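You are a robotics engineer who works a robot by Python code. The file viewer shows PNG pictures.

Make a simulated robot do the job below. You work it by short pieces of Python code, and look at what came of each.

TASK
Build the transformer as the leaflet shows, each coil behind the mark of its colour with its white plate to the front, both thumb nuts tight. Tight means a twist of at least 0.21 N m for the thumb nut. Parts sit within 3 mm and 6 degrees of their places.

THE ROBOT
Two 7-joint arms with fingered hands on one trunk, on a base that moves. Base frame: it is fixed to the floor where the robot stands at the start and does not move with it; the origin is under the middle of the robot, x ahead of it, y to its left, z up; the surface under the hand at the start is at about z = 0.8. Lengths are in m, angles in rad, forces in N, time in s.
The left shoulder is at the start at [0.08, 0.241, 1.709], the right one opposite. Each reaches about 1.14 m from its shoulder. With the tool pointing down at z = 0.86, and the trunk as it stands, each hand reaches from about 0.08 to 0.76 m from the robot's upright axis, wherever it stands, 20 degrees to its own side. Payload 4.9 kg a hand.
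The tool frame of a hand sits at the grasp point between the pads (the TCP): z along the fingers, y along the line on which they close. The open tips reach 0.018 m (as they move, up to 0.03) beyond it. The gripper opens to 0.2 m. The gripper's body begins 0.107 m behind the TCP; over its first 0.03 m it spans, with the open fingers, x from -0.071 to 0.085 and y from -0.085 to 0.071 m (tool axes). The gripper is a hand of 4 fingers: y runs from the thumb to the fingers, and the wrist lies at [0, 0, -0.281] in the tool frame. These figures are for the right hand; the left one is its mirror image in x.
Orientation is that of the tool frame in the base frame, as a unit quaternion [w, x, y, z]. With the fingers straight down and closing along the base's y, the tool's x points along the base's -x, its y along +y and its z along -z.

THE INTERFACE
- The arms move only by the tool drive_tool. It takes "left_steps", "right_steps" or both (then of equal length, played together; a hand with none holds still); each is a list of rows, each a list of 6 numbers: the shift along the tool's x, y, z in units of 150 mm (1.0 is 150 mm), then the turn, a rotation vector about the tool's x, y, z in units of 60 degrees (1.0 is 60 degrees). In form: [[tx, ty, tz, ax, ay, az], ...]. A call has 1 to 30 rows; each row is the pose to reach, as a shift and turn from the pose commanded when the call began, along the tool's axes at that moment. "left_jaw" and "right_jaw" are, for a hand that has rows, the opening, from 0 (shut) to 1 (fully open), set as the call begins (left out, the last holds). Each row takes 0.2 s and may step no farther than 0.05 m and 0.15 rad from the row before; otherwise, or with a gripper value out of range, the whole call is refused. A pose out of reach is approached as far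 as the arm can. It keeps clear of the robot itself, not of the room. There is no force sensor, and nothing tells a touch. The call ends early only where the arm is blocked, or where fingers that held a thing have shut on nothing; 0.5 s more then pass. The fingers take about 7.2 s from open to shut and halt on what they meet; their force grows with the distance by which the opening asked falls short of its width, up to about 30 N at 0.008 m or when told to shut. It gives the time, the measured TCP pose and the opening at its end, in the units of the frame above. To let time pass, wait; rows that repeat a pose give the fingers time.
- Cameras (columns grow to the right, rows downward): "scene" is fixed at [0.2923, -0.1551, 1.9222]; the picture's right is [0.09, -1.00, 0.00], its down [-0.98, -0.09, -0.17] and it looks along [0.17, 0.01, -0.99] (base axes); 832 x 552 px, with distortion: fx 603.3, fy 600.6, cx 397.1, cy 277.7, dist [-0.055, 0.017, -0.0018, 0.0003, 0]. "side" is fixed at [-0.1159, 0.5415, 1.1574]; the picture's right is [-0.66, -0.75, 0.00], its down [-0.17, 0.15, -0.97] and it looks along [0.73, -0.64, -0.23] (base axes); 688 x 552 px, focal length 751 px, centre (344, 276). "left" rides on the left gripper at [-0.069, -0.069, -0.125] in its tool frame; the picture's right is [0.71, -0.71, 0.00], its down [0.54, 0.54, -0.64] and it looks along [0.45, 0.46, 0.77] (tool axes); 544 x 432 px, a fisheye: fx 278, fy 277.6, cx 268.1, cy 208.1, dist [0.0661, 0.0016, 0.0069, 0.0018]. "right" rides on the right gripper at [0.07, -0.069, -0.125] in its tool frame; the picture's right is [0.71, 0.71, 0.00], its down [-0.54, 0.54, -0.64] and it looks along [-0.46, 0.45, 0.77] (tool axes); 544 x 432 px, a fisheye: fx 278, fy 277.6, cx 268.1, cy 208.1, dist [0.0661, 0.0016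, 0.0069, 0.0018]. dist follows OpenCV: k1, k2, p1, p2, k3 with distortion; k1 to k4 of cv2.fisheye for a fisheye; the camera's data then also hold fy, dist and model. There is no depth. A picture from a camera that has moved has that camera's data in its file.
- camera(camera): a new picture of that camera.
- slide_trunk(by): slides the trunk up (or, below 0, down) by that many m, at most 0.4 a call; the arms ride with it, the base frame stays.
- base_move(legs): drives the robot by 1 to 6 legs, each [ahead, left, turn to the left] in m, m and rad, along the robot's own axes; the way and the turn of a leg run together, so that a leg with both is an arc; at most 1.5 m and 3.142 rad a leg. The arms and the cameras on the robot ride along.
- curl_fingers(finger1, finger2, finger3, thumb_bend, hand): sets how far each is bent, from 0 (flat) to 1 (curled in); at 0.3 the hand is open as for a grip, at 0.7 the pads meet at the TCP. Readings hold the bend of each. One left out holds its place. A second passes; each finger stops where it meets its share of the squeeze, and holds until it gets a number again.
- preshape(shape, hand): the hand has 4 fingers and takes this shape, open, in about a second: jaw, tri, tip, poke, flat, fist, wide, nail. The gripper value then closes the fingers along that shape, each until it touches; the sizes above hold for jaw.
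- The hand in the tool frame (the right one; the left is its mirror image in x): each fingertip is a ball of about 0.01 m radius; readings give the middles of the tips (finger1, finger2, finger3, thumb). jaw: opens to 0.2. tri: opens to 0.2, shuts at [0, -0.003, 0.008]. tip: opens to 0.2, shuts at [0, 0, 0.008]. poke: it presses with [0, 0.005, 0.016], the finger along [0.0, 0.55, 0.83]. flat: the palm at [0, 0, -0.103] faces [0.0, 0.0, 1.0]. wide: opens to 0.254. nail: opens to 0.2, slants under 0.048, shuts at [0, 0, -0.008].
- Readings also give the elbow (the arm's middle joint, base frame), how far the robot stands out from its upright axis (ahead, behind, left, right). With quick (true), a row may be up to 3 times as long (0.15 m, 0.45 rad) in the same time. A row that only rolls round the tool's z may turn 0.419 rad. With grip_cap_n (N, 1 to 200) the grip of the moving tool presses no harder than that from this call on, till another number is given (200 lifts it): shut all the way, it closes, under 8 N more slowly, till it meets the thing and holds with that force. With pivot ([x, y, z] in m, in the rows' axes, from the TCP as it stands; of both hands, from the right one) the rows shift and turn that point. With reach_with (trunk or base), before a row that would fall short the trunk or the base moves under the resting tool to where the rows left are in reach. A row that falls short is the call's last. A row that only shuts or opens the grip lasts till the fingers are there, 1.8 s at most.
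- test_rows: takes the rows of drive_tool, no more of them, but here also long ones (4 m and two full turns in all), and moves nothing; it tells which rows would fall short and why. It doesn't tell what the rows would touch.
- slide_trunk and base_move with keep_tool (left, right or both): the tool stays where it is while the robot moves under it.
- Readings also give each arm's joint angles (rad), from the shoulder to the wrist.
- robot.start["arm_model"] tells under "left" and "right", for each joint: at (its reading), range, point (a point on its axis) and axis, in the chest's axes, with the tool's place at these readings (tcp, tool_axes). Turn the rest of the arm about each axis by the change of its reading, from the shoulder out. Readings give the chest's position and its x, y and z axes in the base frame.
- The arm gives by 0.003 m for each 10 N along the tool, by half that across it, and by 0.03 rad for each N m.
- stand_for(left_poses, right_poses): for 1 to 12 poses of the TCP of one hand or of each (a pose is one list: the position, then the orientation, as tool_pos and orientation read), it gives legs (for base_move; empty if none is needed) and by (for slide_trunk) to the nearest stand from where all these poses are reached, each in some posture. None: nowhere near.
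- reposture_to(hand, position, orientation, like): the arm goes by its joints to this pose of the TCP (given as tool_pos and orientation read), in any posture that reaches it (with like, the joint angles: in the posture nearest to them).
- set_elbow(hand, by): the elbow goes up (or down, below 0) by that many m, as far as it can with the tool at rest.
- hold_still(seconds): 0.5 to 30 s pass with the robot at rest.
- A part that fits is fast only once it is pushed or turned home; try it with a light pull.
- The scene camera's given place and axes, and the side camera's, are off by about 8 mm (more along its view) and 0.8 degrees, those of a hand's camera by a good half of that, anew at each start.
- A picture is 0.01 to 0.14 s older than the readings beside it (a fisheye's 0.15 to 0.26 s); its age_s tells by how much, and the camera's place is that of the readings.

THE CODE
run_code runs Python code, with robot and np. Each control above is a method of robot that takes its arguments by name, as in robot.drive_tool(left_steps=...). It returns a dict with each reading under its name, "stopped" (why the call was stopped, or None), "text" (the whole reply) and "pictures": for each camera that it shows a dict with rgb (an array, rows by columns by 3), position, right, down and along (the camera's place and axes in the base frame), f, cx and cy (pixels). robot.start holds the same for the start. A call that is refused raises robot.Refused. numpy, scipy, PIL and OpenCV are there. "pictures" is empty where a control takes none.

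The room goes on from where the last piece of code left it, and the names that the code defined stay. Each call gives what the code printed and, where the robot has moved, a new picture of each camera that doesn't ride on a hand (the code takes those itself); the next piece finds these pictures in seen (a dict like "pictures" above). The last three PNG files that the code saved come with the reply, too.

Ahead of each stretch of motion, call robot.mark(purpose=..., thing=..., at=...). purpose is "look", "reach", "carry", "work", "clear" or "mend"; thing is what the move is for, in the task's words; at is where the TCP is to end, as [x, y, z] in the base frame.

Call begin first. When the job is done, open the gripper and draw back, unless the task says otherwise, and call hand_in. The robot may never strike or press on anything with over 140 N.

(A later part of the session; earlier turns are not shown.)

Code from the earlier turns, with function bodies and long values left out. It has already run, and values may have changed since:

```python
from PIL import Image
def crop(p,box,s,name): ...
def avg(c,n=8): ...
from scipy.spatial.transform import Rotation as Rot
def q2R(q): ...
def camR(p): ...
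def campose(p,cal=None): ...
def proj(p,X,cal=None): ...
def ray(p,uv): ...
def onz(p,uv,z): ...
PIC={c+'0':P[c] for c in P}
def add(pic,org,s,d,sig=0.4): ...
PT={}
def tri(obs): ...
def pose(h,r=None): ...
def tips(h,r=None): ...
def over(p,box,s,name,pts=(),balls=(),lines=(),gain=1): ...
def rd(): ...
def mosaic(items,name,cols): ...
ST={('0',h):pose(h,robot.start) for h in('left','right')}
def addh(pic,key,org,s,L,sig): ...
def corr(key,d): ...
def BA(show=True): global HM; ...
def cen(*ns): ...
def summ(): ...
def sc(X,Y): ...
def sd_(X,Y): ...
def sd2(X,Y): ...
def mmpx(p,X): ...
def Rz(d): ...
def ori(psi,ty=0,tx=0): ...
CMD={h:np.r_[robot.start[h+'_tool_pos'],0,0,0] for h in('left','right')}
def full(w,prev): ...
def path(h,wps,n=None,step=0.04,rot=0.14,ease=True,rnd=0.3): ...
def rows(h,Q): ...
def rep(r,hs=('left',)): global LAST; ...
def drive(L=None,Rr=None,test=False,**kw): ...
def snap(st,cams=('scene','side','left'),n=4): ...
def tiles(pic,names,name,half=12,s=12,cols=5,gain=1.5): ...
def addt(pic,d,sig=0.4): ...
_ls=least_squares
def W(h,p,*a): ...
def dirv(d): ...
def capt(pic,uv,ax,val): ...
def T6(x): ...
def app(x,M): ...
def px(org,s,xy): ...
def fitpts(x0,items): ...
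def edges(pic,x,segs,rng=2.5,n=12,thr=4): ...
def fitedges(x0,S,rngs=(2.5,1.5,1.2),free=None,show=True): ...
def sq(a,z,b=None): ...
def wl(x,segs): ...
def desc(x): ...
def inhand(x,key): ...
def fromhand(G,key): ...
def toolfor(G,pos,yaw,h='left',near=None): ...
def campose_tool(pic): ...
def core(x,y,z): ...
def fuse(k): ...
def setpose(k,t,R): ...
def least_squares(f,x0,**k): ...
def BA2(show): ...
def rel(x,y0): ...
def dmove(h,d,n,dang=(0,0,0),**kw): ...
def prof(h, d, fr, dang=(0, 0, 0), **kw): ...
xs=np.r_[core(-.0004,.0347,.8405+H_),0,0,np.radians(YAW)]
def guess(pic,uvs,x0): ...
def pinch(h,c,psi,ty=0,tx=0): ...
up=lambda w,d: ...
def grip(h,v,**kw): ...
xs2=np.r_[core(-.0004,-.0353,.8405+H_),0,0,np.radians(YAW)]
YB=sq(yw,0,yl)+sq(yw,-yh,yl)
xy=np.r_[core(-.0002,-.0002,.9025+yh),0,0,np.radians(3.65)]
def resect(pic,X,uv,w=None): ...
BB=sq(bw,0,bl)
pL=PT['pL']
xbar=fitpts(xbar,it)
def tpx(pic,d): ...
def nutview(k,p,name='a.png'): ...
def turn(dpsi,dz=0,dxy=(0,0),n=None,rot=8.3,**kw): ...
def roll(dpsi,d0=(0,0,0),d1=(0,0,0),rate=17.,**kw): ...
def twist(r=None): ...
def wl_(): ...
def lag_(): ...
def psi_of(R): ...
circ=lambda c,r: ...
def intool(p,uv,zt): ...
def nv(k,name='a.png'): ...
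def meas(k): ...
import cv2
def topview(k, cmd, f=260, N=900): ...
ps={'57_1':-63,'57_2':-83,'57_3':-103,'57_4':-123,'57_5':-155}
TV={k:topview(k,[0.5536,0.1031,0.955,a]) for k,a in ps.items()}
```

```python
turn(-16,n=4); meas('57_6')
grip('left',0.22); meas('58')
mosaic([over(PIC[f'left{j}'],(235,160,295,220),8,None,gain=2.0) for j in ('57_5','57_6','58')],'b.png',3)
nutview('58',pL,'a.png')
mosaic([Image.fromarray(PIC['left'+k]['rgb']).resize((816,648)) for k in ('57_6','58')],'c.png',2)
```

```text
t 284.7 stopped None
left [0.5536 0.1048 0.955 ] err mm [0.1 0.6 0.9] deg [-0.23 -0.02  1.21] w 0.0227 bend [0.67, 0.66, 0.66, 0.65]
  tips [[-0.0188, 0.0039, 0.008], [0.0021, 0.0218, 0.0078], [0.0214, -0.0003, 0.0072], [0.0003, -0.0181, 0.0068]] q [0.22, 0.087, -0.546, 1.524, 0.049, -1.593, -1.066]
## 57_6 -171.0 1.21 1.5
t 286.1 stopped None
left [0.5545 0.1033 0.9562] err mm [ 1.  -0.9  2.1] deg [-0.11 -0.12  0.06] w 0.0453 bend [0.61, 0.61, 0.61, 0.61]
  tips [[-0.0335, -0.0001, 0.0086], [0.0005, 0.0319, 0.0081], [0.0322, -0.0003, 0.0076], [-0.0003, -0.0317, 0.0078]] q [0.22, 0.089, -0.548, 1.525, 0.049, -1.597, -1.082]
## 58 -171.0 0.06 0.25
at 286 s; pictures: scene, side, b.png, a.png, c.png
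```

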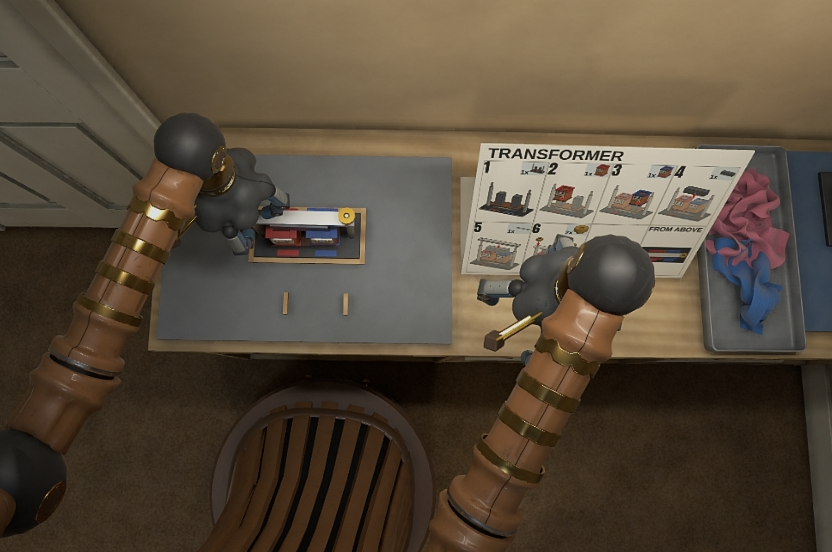

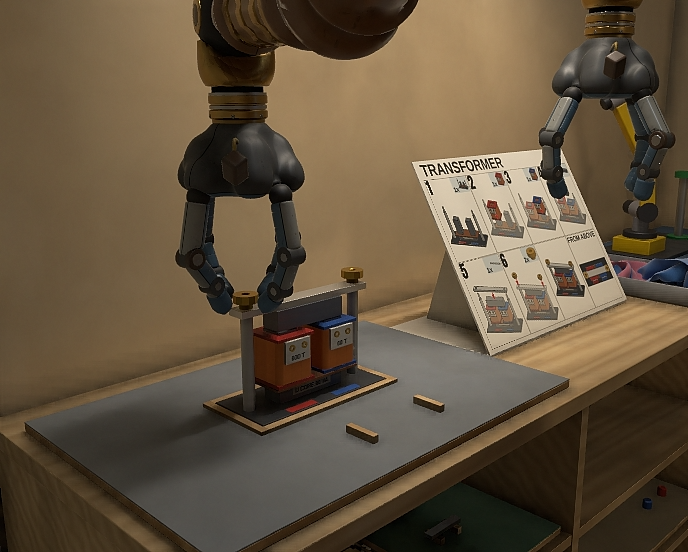

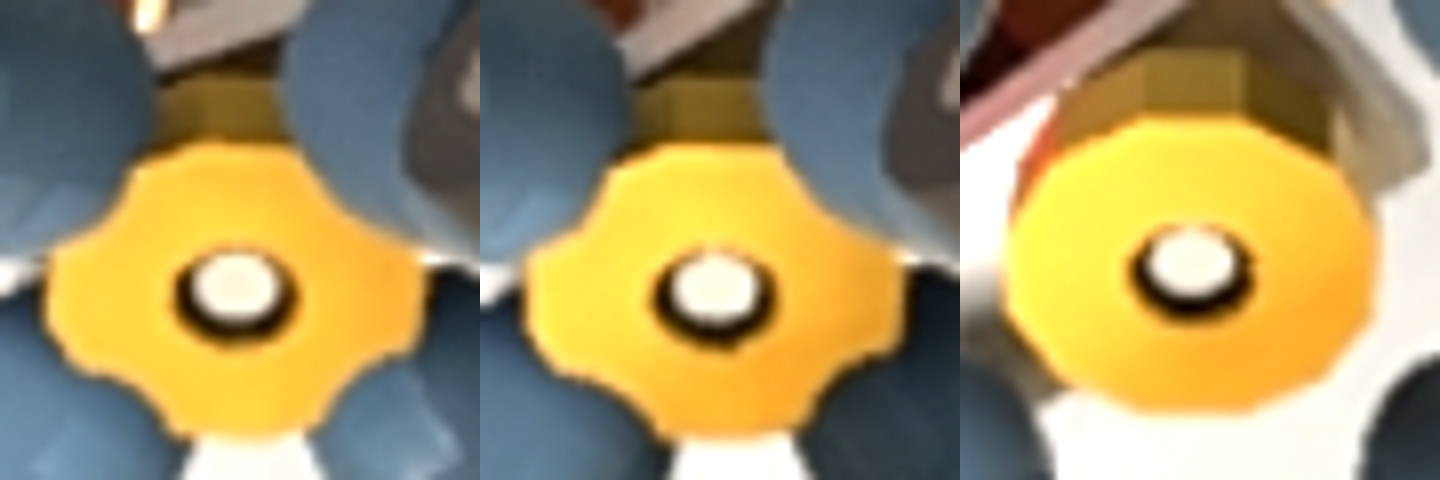

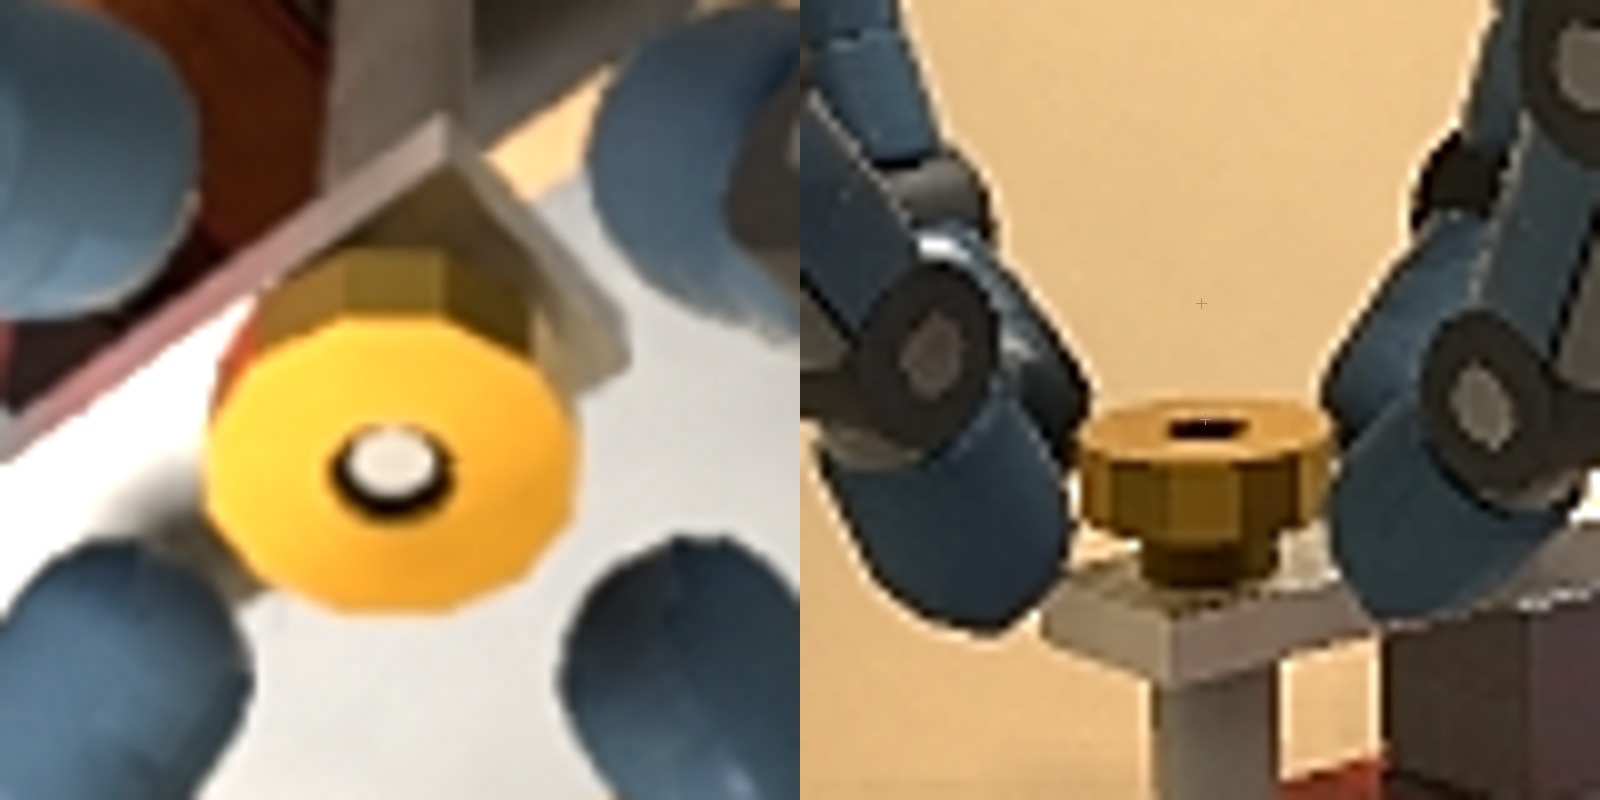

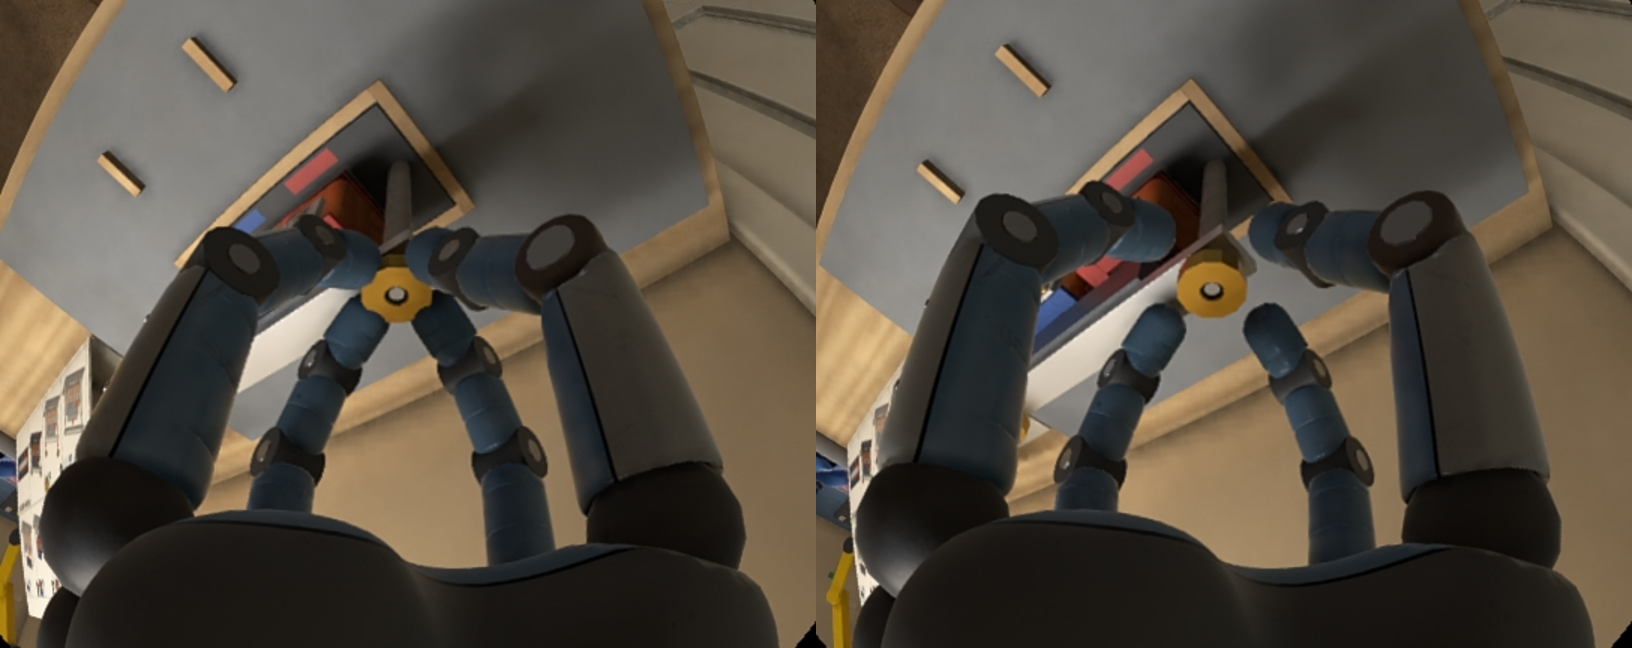

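```python
def ortho(k,t,R,z=0.811,res=0.0008,box=(0.36,0.76,-0.25,0.34)):
    p=dict(PIC['left'+k]); PIC['tmp']=p; setpose('tmp',t,R)
    xs_=np.arange(box[1],box[0],-res); ys_=np.arange(box[3],box[2],-res)
    X,Y=np.meshgrid(xs_,ys_,indexing='ij'); P=np.stack([X,Y,np.full_like(X,z)],-1)
    uv=proj(p,P.reshape(-1,3)).reshape(*X.shape,2).astype(np.float32)
    return cv2.remap(p['rgb'],uv[...,0],uv[...,1],cv2.INTER_CUBIC),uv,P
def spring(k1,psi1,k0,psi0,t,name):
    t=np.array(t); A,uA,P=ortho(k0,t,ori(psi0,0,0)); B,uB,_=ortho(k1,t,ori(psi1,0,0))
    a,b=[cv2.cvtColor(x,cv2.COLOR_RGB2GRAY) for x in(A,B)]
    ok=lambda uv:(uv[...,0]>8)&(uv[...,0]<535)&(uv[...,1]>8)&((uv[...,1]<118)|((uv[...,1]<200)&((uv[...,0]<75)|(uv[...,0]>455))))
    m=(ok(uA)&ok(uB)).astype(np.uint8); m=cv2.erode(m,np.ones((9,9)))
    b=np.clip(b*(a[m>0].mean()/b[m>0].mean()),0,255).astype(np.uint8)
    p0=cv2.goodFeaturesToTrack(a,60,0.05,8,mask=m,blockSize=9)
    p1,st,er=cv2.calcOpticalFlowPyrLK(a,b,p0,None,winSize=(19,19),maxLevel=1)
    gd=(st.ravel()>0)&(er.ravel()<7); p0=p0[gd,0]; p1=p1[gd,0]
    smp=lambda M,q:cv2.remap(M.astype(np.float32),q[None,:,0],q[None,:,1],cv2.INTER_LINEAR)[0]
    X=smp(P,p0).astype(float); uv=smp(uB,p1); p=PIC['tmp']
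    def f(d):
        setpose('tmp',t+d[:3],Rot.from_rotvec(d[3:]).as_matrix()@ori(psi1,0,0))
        return np.r_[((proj(p,X)-uv)/0.2).ravel(),d[:3]/.002,d[3:5]/.004]
    s=_ls(f,np.zeros(6),x_scale=1e-3,loss='soft_l1')
    cov=np.linalg.inv(s.jac.T@s.jac)
    print(k1,len(X),'shift mm',(s.x[:3]*1000).round(2),'deg',np.degrees(s.x[3:]).round(3),'+-',np.degrees(cov[5,5]**.5).round(3),'Nm',round(s.x[5]/0.03,2),'rms px',(s.fun[:-5].std()*0.2).round(2))
    for q in p0: cv2.circle(A,tuple(int(v) for v in q),4,(0,255,0))
    for q in p1: cv2.circle(B,tuple(int(v) for v in q),4,(0,255,0))
    mosaic([Image.fromarray(A),Image.fromarray(B)],name,2)
spring('57_6',-171,'58',-171,[0.5538,0.1031,0.9558],'a.png')
spring('57_5',-155,'58',-171,[0.5538,0.1031,0.9558],'b.png')
spring('57_4',-123,'58',-171,[0.5538,0.1031,0.9558],'b.png')
spring('47_2',-81,'48',-95,[0.5642,-0.0608,0.9556],'c.png')
```

```text
57_6 10 shift mm [-1.33  0.41 -0.59] deg [ 0.132 -0.151  2.294] +- 0.062 Nm 1.33 rms px 0.15
57_5 8 shift mm [-2.01 -0.68  0.39] deg [ 0.446 -0.165  0.542] +- 0.075 Nm 0.32 rms px 0.41
57_4 1 shift mm [-1.6   0.34 -0.16] deg [0.012 0.04  4.643] +- 2.443 Nm 2.7 rms px 0.01
47_2 2 shift mm [-0.15 -1.15 -3.46] deg [0.012 0.032 0.985] +- 0.06 Nm 0.57 rms px 0.01
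at 286 s; pictures: a.png, b.png, c.png
```

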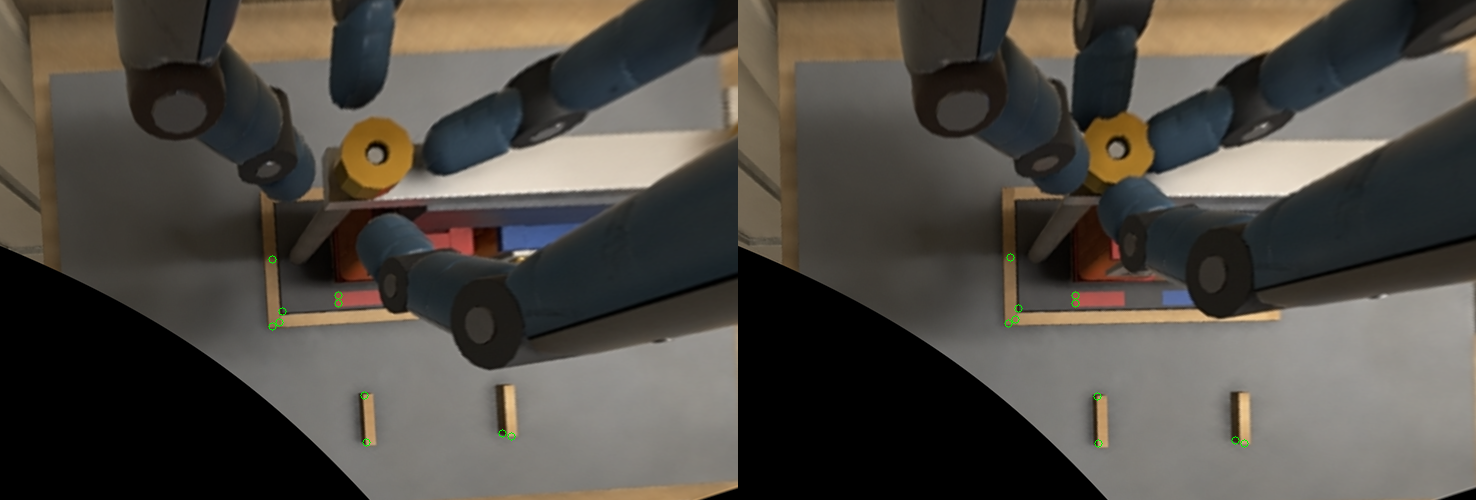

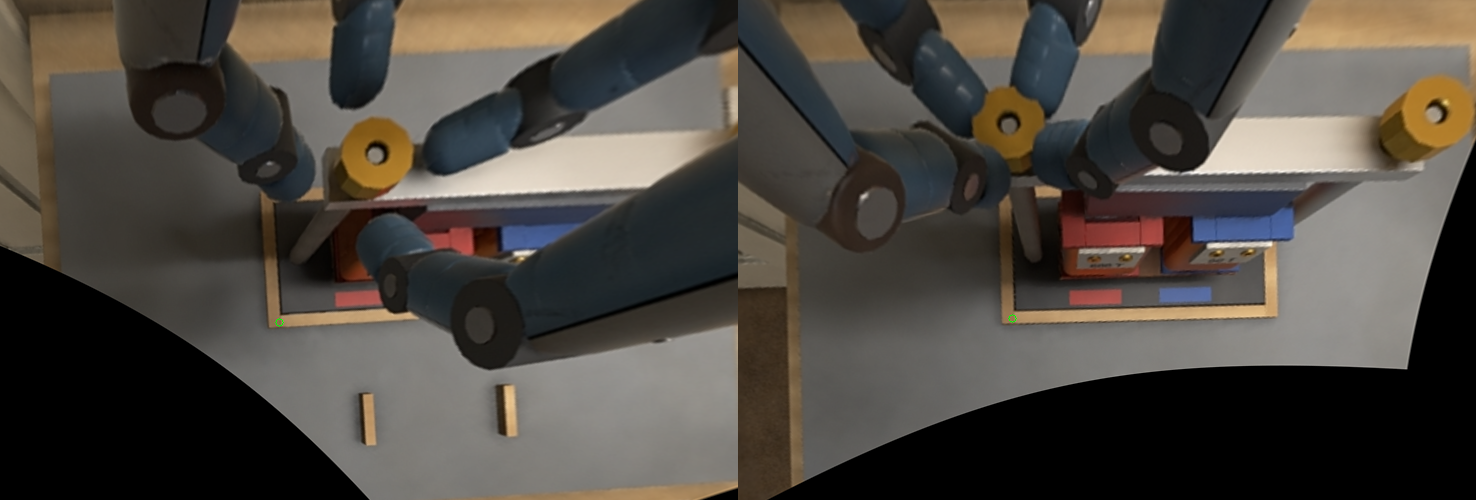

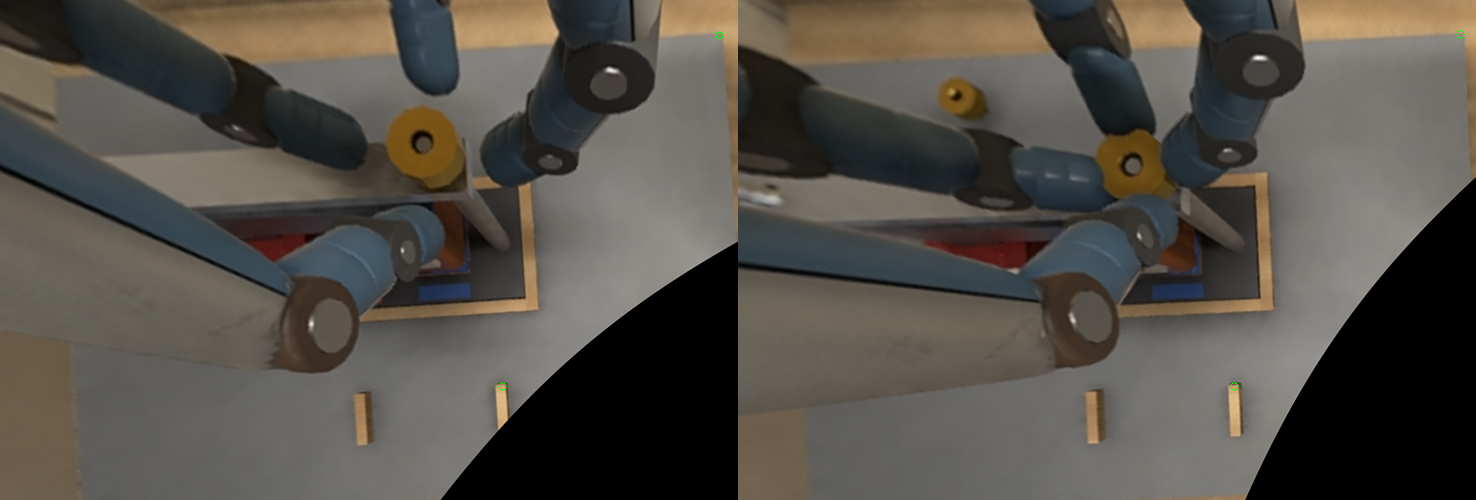

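```python
from scipy.ndimage import map_coordinates, gaussian_filter
def edges(k,psi,t,segs,show=None):
    p=dict(PIC['left'+k]); PIC['tmp']=p; t=np.array(t); rgb=p['rgb'].astype(float)
    ch=gaussian_filter((rgb[...,0]-rgb[...,2]),0.7); d=np.zeros(6); d[5]=0.008
    def sp(d): setpose('tmp',t+d[:3],Rot.from_rotvec(d[3:]).as_matrix()@ori(psi,0,0))
    for it,rng in enumerate((9,4,2.5)):
        sp(d); X=[];U=[];Nn=[]
        for a,b,out in segs:
            for s in np.linspace(0.03,0.97,40):
                P=a+(b-a)*s; u,u2,u3=proj(p,[P,P+(b-a)*0.01,P+out*0.002])
                if not(14<u[0]<530 and 14<u[1]<330): continue
                e=(u2-u)/np.linalg.norm(u2-u); n=np.array([-e[1],e[0]]); n*=np.sign(n@(u3-u))
                w=np.arange(-rng,rng+.01,.25); v=map_coordinates(ch,[u[1]+w*n[1],u[0]+w*n[0]],order=1); gr=np.gradient(v)
                j=gr.argmax()
                if j<3 or j>len(w)-4: continue
                ww=np.clip(gr[j-3:j+4],0,None); o=(ww*w[j-3:j+4]).sum()/ww.sum(); q=u+o*n
                ci=np.array([map_coordinates(rgb[...,c],[[q[1]-3*n[1]],[q[0]-3*n[0]]],order=1)[0] for c in range(3)])
                co=np.array([map_coordinates(rgb[...,c],[[q[1]+2.5*n[1]],[q[0]+2.5*n[0]]],order=1)[0] for c in range(3)])
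                if abs(ci[0]-ci[2])<0.12*ci.mean() and co[0]>1.4*co[2] and co[0]>90: X.append(P);U.append(q);Nn.append(n)
        X,U,Nn=map(np.array,(X,U,Nn))
        def f(d): sp(d); return np.r_[((proj(p,X)-U)*Nn).sum(1)/0.5,d[:3]/.001,d[3:5]/.003]
        s=_ls(f,d,x_scale=1e-3,loss='soft_l1'); d=s.x
    sp(d)
    return d,len(X),s.fun[:-5].std()*.5,X,U
print({k:PT[k].round(4) for k in('bdFL','bdFR','bdNL','frFL','frNL','frNR','frFR')})
bNRc=PT['bdNL']+PT['bdFR']-PT['bdFL']
ex,ey=np.array([1.,0,0]),np.array([0,1.,0])
segs=[(PT['bdFL'],PT['bdFR'],ex),(PT['bdFL'],PT['bdNL'],ey),(PT['bdNL'],bNRc,-ex),(PT['bdFR'],bNRc,-ey)]
tl=[0.5538,0.1031,0.9555]; tr=[0.5642,-0.0608,0.9555]
for k,a,t in [('54',-83,[0.5547,0.1015,0.960]),('57_1',-63,tl),('57_2',-83,tl),('57_3',-103,tl),('57_4',-123,tl),('57_5',-155,tl),('57_6',-171,tl),('58',-171,tl),('45',-176,tr),('46_0',-221,tr),('47_1',-41,tr),('47_2',-81,tr),('48',-95,tr)]:
    d,n,r,_,_=edges(k,a,t,segs); p=PIC['left'+k]
    print(k,n,round(r,2),(d[:3]*1000).round(1),np.degrees(d[3:]).round(2),'read',round((psi_of(ST[(k,'left')][1])-a+180)%360-180,2),p.get('age_s'))
```

```text
{'bdFL': array([0.7013, 0.3008, 0.8101]), 'bdFR': array([ 0.7343, -0.2369,  0.8102]), 'bdNL': array([0.3425, 0.2774, 0.8102]), 'frFL': array([0.6055, 0.1326, 0.8154]), 'frNL': array([0.4981, 0.1253, 0.8154]), 'frNR': array([ 0.5116, -0.0899,  0.8154]), 'frFR': array([ 0.6195, -0.0831,  0.8154])}
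54 48 0.16 [-0.7 -0.1 -1.3] [ 0.26 -0.51  0.12] read -0.01 0.202
code91:17: RuntimeWarning: invalid value encountered in scalar divide
  ww=np.clip(gr[j-3:j+4],0,None); o=(ww*w[j-3:j+4]).sum()/ww.sum(); q=u+o*n
57_1 42 0.18 [-0.4 -0.5 -1.8] [-0.13 -0.41  0.52] read 0.23 0.199
57_2 49 0.18 [-1.4 -0.4 -1.8] [ 0.1  -0.39  0.25] read -0.19 0.182
57_3 48 0.13 [-0.5 -1.3 -2.4] [ 0.08 -0.14  1.25] read -0.07 0.181
57_4 37 0.25 [-0.8 -0.7 -2.1] [-0.    0.02  2.13] read 0.39 0.198
57_5 28 0.24 [-0.8  0.2 -0.9] [-0.03 -0.03  0.57] read 0.43 0.18
57_6 50 0.25 [-0.7  0.1 -1.2] [-0.11 -0.02  2.42] read 1.21 0.197
58 57 0.25 [ 0.2 -0.   0.2] [-0.16 -0.02  0.08] read 0.06 0.196
45 54 0.14 [-0.2  1.6 -0.2] [0.26 0.11 0.13] read 0.24 0.183
46_0 46 0.18 [ 0.2  0.8 -1.1] [ 0.04  0.07 -0.01] read -0.33 0.182
47_1 50 0.2 [-0.2 -0.2 -2.2] [0.07 0.05 0.51] read 0.65 0.193
47_2 73 0.18 [-1.6  1.1 -1.7] [-0.06 -0.09  0.8 ] read 0.73 0.176
48 67 0.25 [-0.5  1.1  0.1] [ 0.1  -0.07 -0.14] read 0.06 0.185
at 286 s; pictures: none, as the robot has not moved
```

```python
snap('59',('side','scene','left'))
print(xy,YB,xbar,BB,xs,xs2)
print([k for k in PIC if k.startswith('side')])
mosaic([over(PIC['side'+k],(215,255,385,425),5,None,gain=1.7) for k in ('49','59')],'a.png',2)
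```

```text
[0.5586 0.0212 0.926  0.     0.     0.0637] [((-0.0137, -0.0485, 0), (0.0137, -0.0485, 0)), ((0.0137, -0.0485, 0), (0.0137, 0.0485, 0)), ((0.0137, 0.0485, 0), (-0.0137, 0.0485, 0)), ((-0.0137, 0.0485, 0), (-0.0137, -0.0485, 0)), ((-0.0137, -0.0485, -0.0235), (0.0137, -0.0485, -0.0235)), ((0.0137, -0.0485, -0.0235), (0.0137, 0.0485, -0.0235)), ((0.0137, 0.0485, -0.0235), (-0.0137, 0.0485, -0.0235)), ((-0.0137, 0.0485, -0.0235), (-0.0137, -0.0485, -0.0235))] [ 0.5596  0.0219  0.9343  0.0044 -0.0016  0.0628] [((-0.0116, -0.0955, 0), (0.0116, -0.0955, 0)), ((0.0116, -0.0955, 0), (0.0116, 0.0955, 0)), ((0.0116, 0.0955, 0), (-0.0116, 0.0955, 0)), ((-0.0116, 0.0955, 0), (-0.0116, -0.0955, 0))] [0.5563 0.0561 0.898  0.     0.     0.0648] [ 0.5611 -0.0138  0.898   0.      0.      0.0648]
['side0', 'side1', 'side2', 'side3', 'side4', 'side5', 'side6', 'side7', 'side8', 'side9', 'side10', 'side11', 'side12', 'side13', 'side14', 'side15', 'side16', 'side17', 'side18', 'side19', 'side20', 'side21', 'side22', 'side23', 'side24', 'side25', 'side26', 'side27', 'side28', 'side29', 'side30', 'side31', 'side32', 'side33', 'side34', 'side35', 'side36', 'side37', 'side38', 'side39', 'side40', 'side41', 'side42', 'side43', 'side44', 'side45', 'side46_0', 'side46_1', 'side46_2', 'side47_0', 'side47_1', 'side47_2', 'side47_3', 'side48', 'side49', 'side50', 'side51', 'side52', 'side53', 'side54', 'side55', 'side56_0', 'side56_1', 'side56_2', 'side57_0', 'side57_1', 'side57_2', 'side57_3', 'side57_4', 'side57_5', 'side57_6', 'side58', 'side59']
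at 286 s; pictures: a.png
```

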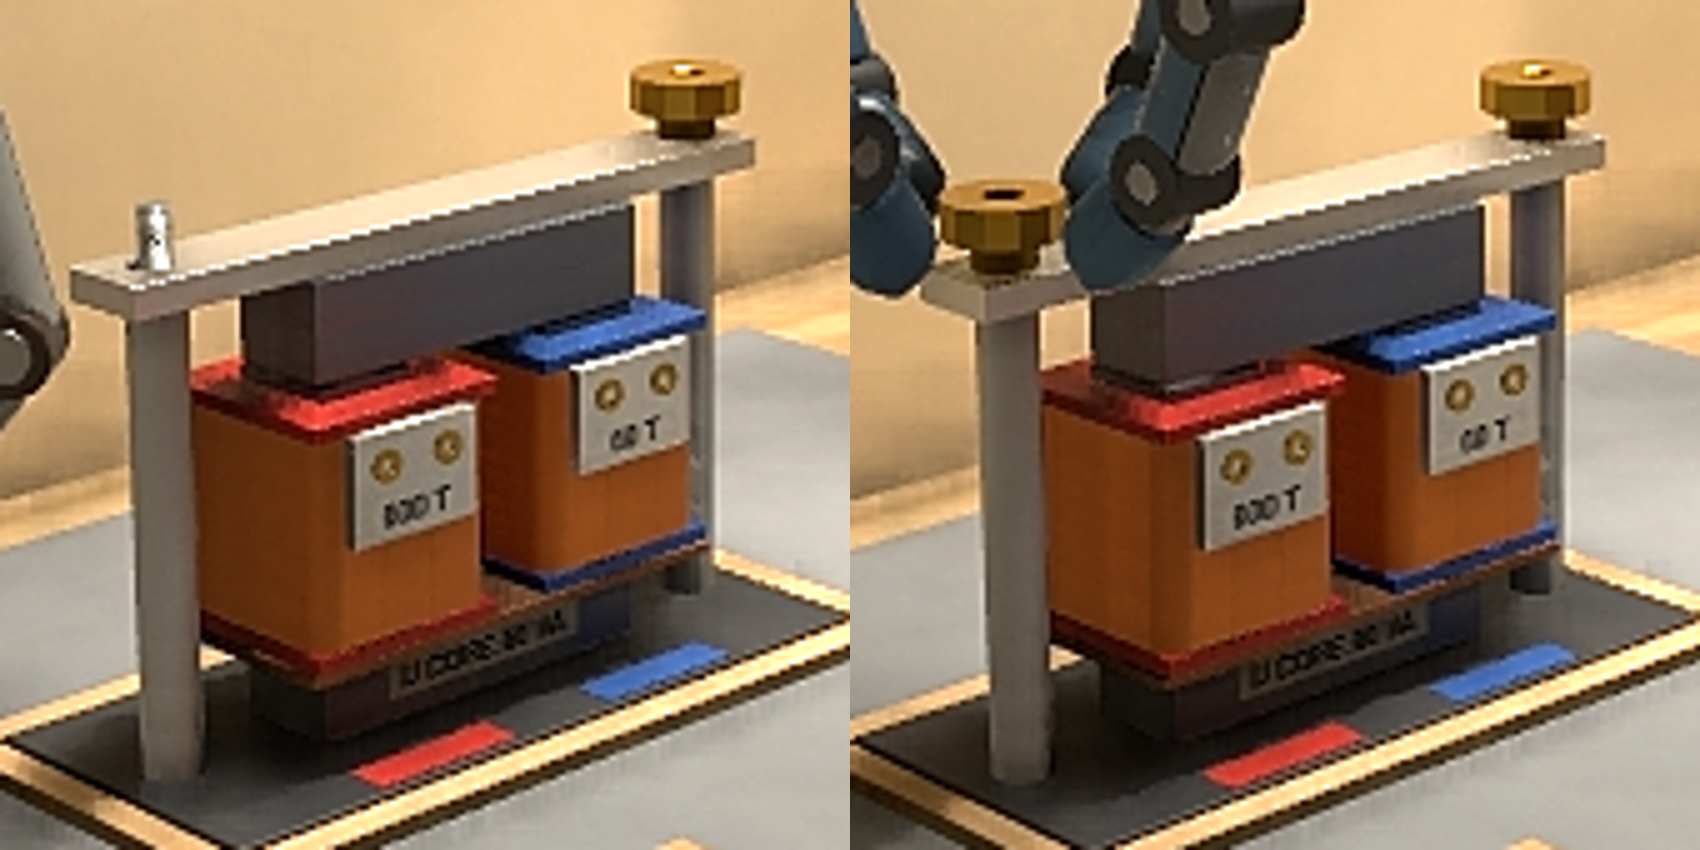

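```python
VE=[((sx*0.0137,sy*0.0485,0),(sx*0.0137,sy*0.0485,-0.0235)) for sx in(1,-1) for sy in(1,-1)]
Ls=wl(xy,YB[4:]+VE)+wl(np.r_[xy[:2],0.9345,0,0,xy[5]],BB)
over(PIC['side59'],(220,258,375,350),10,'a.png',lines=Ls,gain=1.9)
ims=[]
for k,a,t in[('57_4',-123,tl),('57_3',-103,tl)]:
    edges(k,a,t,segs); p=PIC['tmp']; u=proj(p,core(0,0,0.91))[0]
    ims.append(over(p,(u[0]-75,u[1]-75,u[0]+75,u[1]+75),6,None,lines=Ls,gain=1.6))
mosaic(ims,'b.png',2)
p=PIC['left51']; u=proj(p,core(0,0,0.91))[0]; over(p,(u[0]-90,u[1]-70,u[0]+120,u[1]+50),7,'c.png',lines=Ls,gain=1.4)
```

```text
at 286 s; pictures: a.png, b.png, c.png
```

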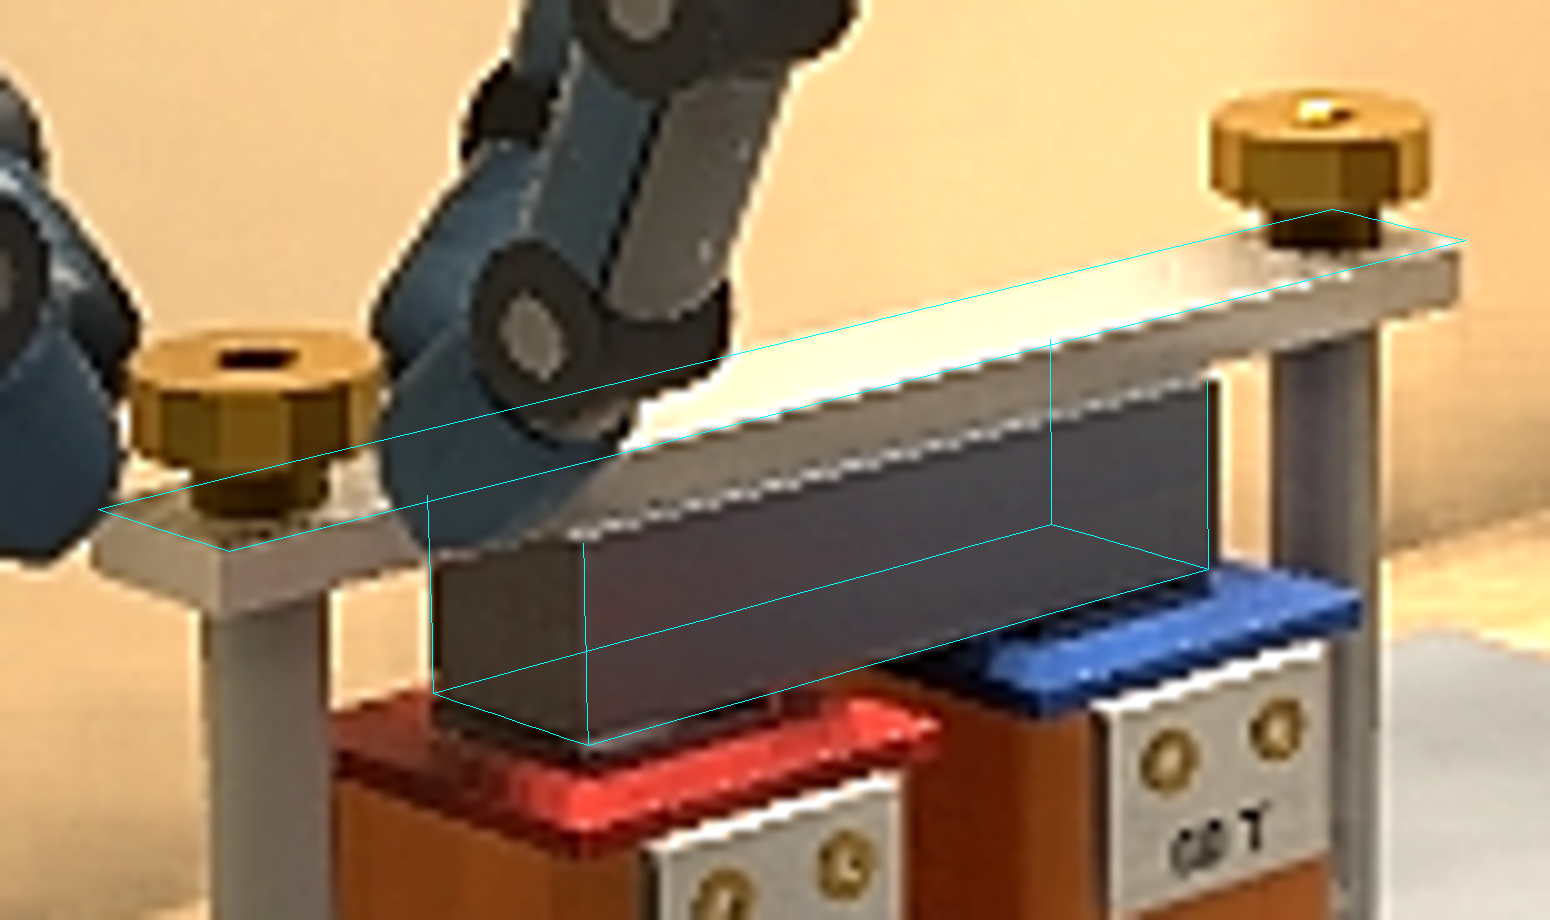

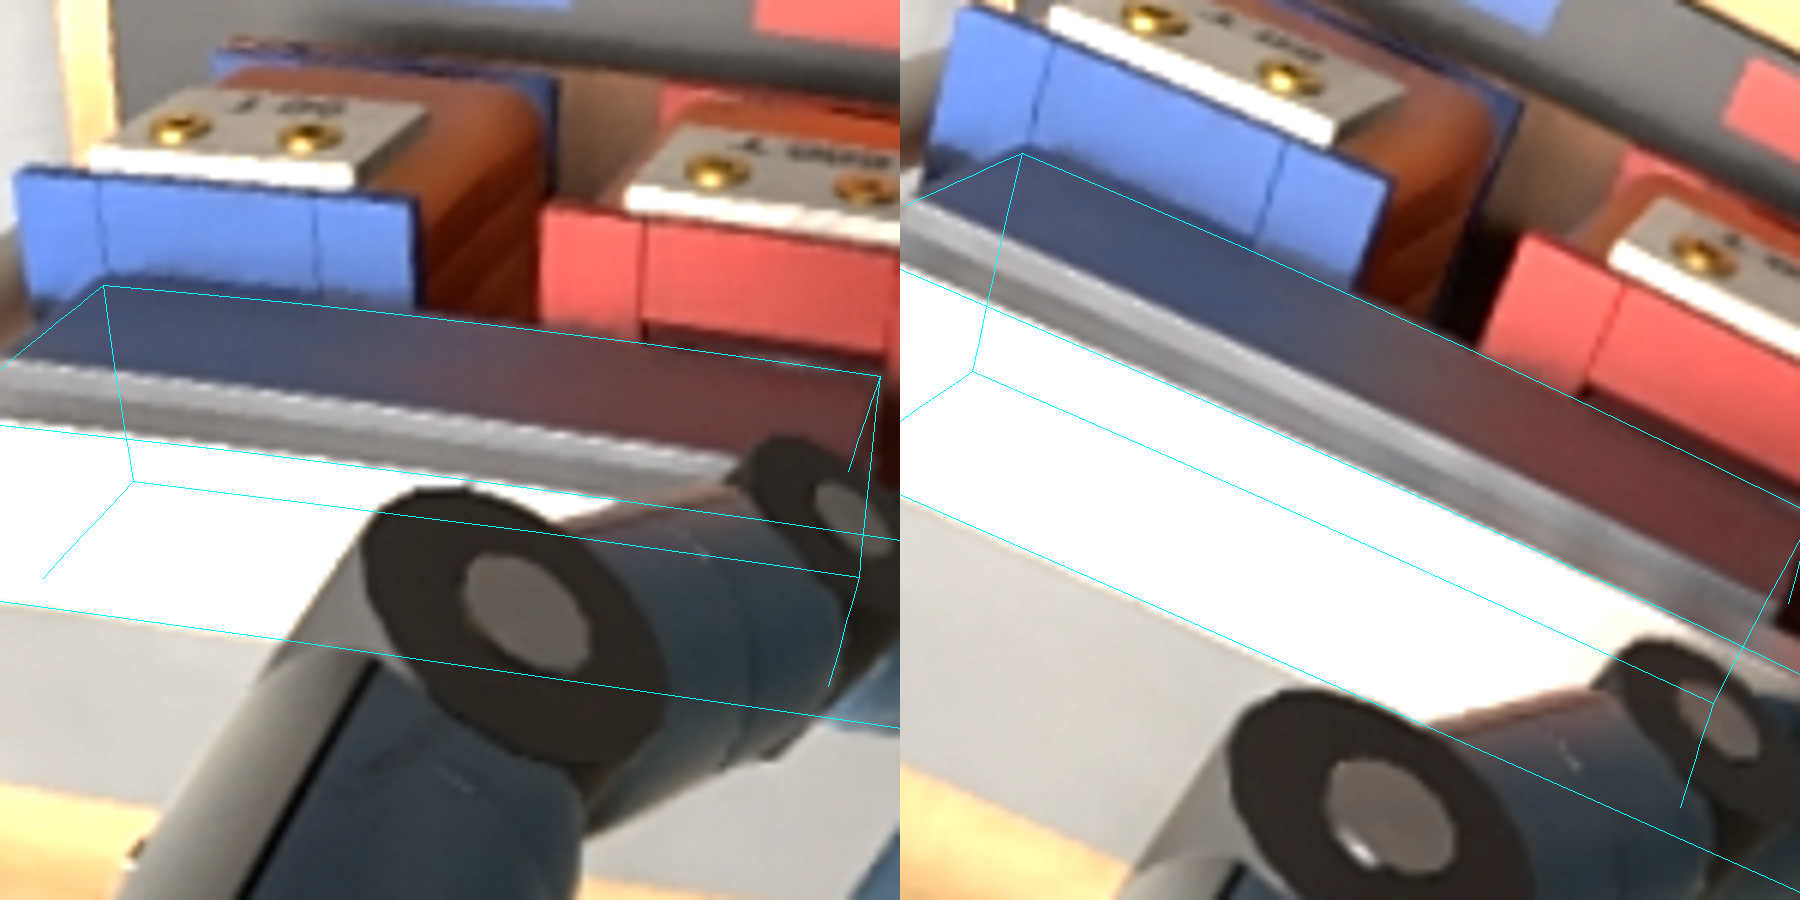

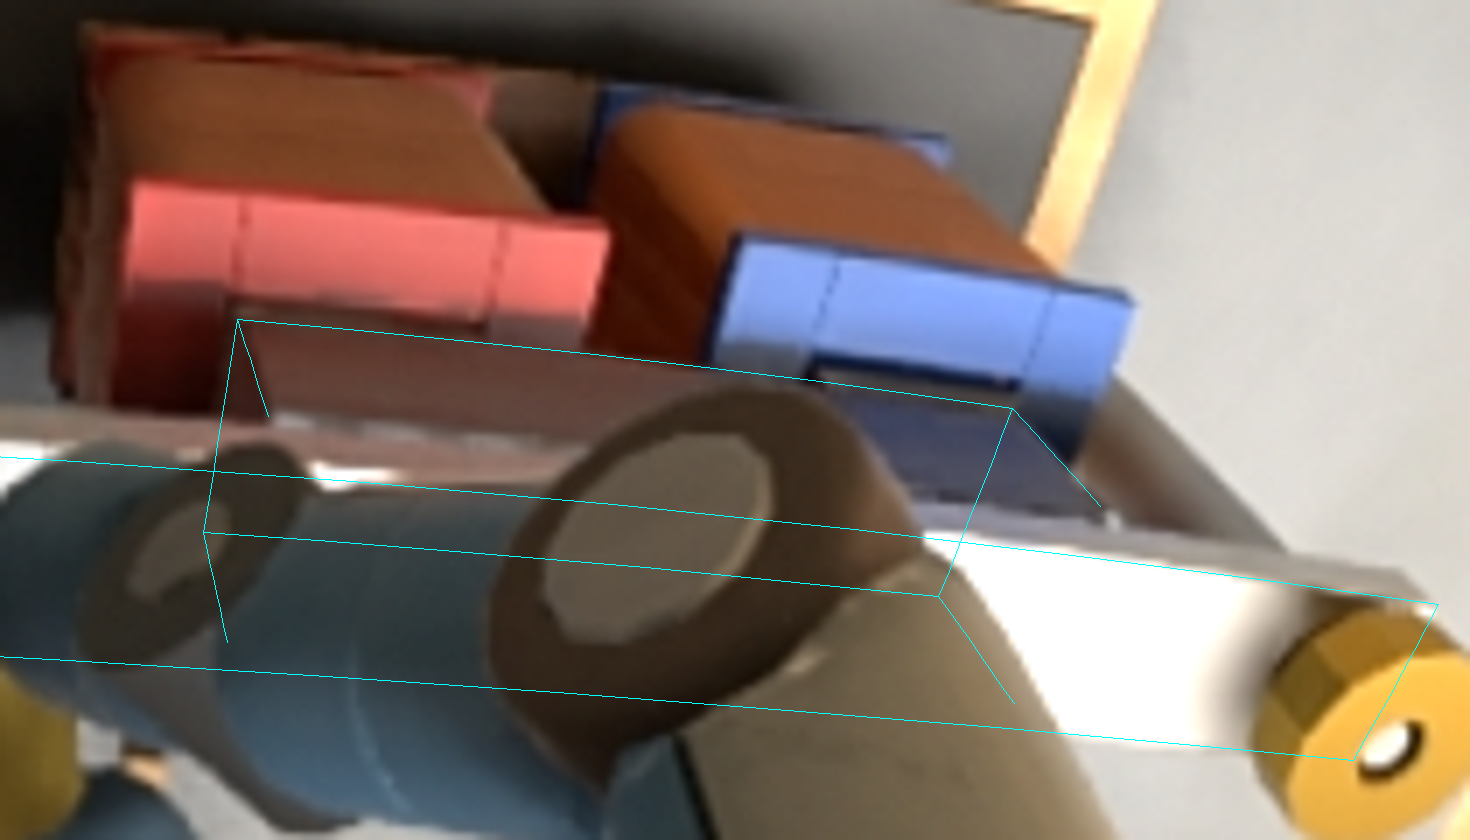

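```python
robot.mark(purpose='clear',thing='thumb nut',at=[0.42,0.28,1.07])
Q=path('left',[[0.5535,0.1042,1.04,-171],[0.42,0.28,1.07,-171]],step=0.04)
drive(Q,test=True)
drive(Q,left_jaw=0.5)
snap('60',('side','scene'))
over(PIC['side60'],(190,245,420,445),6,'a.png',gain=1.6)
mosaic([over(PIC['scene'+k],(140,120,830,370),2,None,gain=1.3) for k in('0','60')],'b.png',1)
over(PIC['scene0'],(450,135,770,290),5,'c.png')
```

```text
every row is in reach
left fingertips at the last pose, as now bent (base frame): [[0.387, 0.274, 1.063], [0.424, 0.247, 1.063], [0.451, 0.284, 1.063], [0.414, 0.311, 1.063]]
t 289.0 stopped None
left [0.4208 0.2794 1.0704] err mm [ 0.8 -0.6  0.4] deg [ 0.03 -0.34  0.18] w 0.1006 bend [0.5, 0.5, 0.5, 0.5]
  tips [[-0.0597, 0.0, 0.0075], [0.0006, 0.0587, 0.0075], [0.0602, -0.0002, 0.0077], [0.0003, -0.0596, 0.0082]] q [0.443, -0.251, -0.265, 2.122, -0.066, -1.871, -1.616]
at 289 s; pictures: scene, side, a.png, b.png, c.png
```

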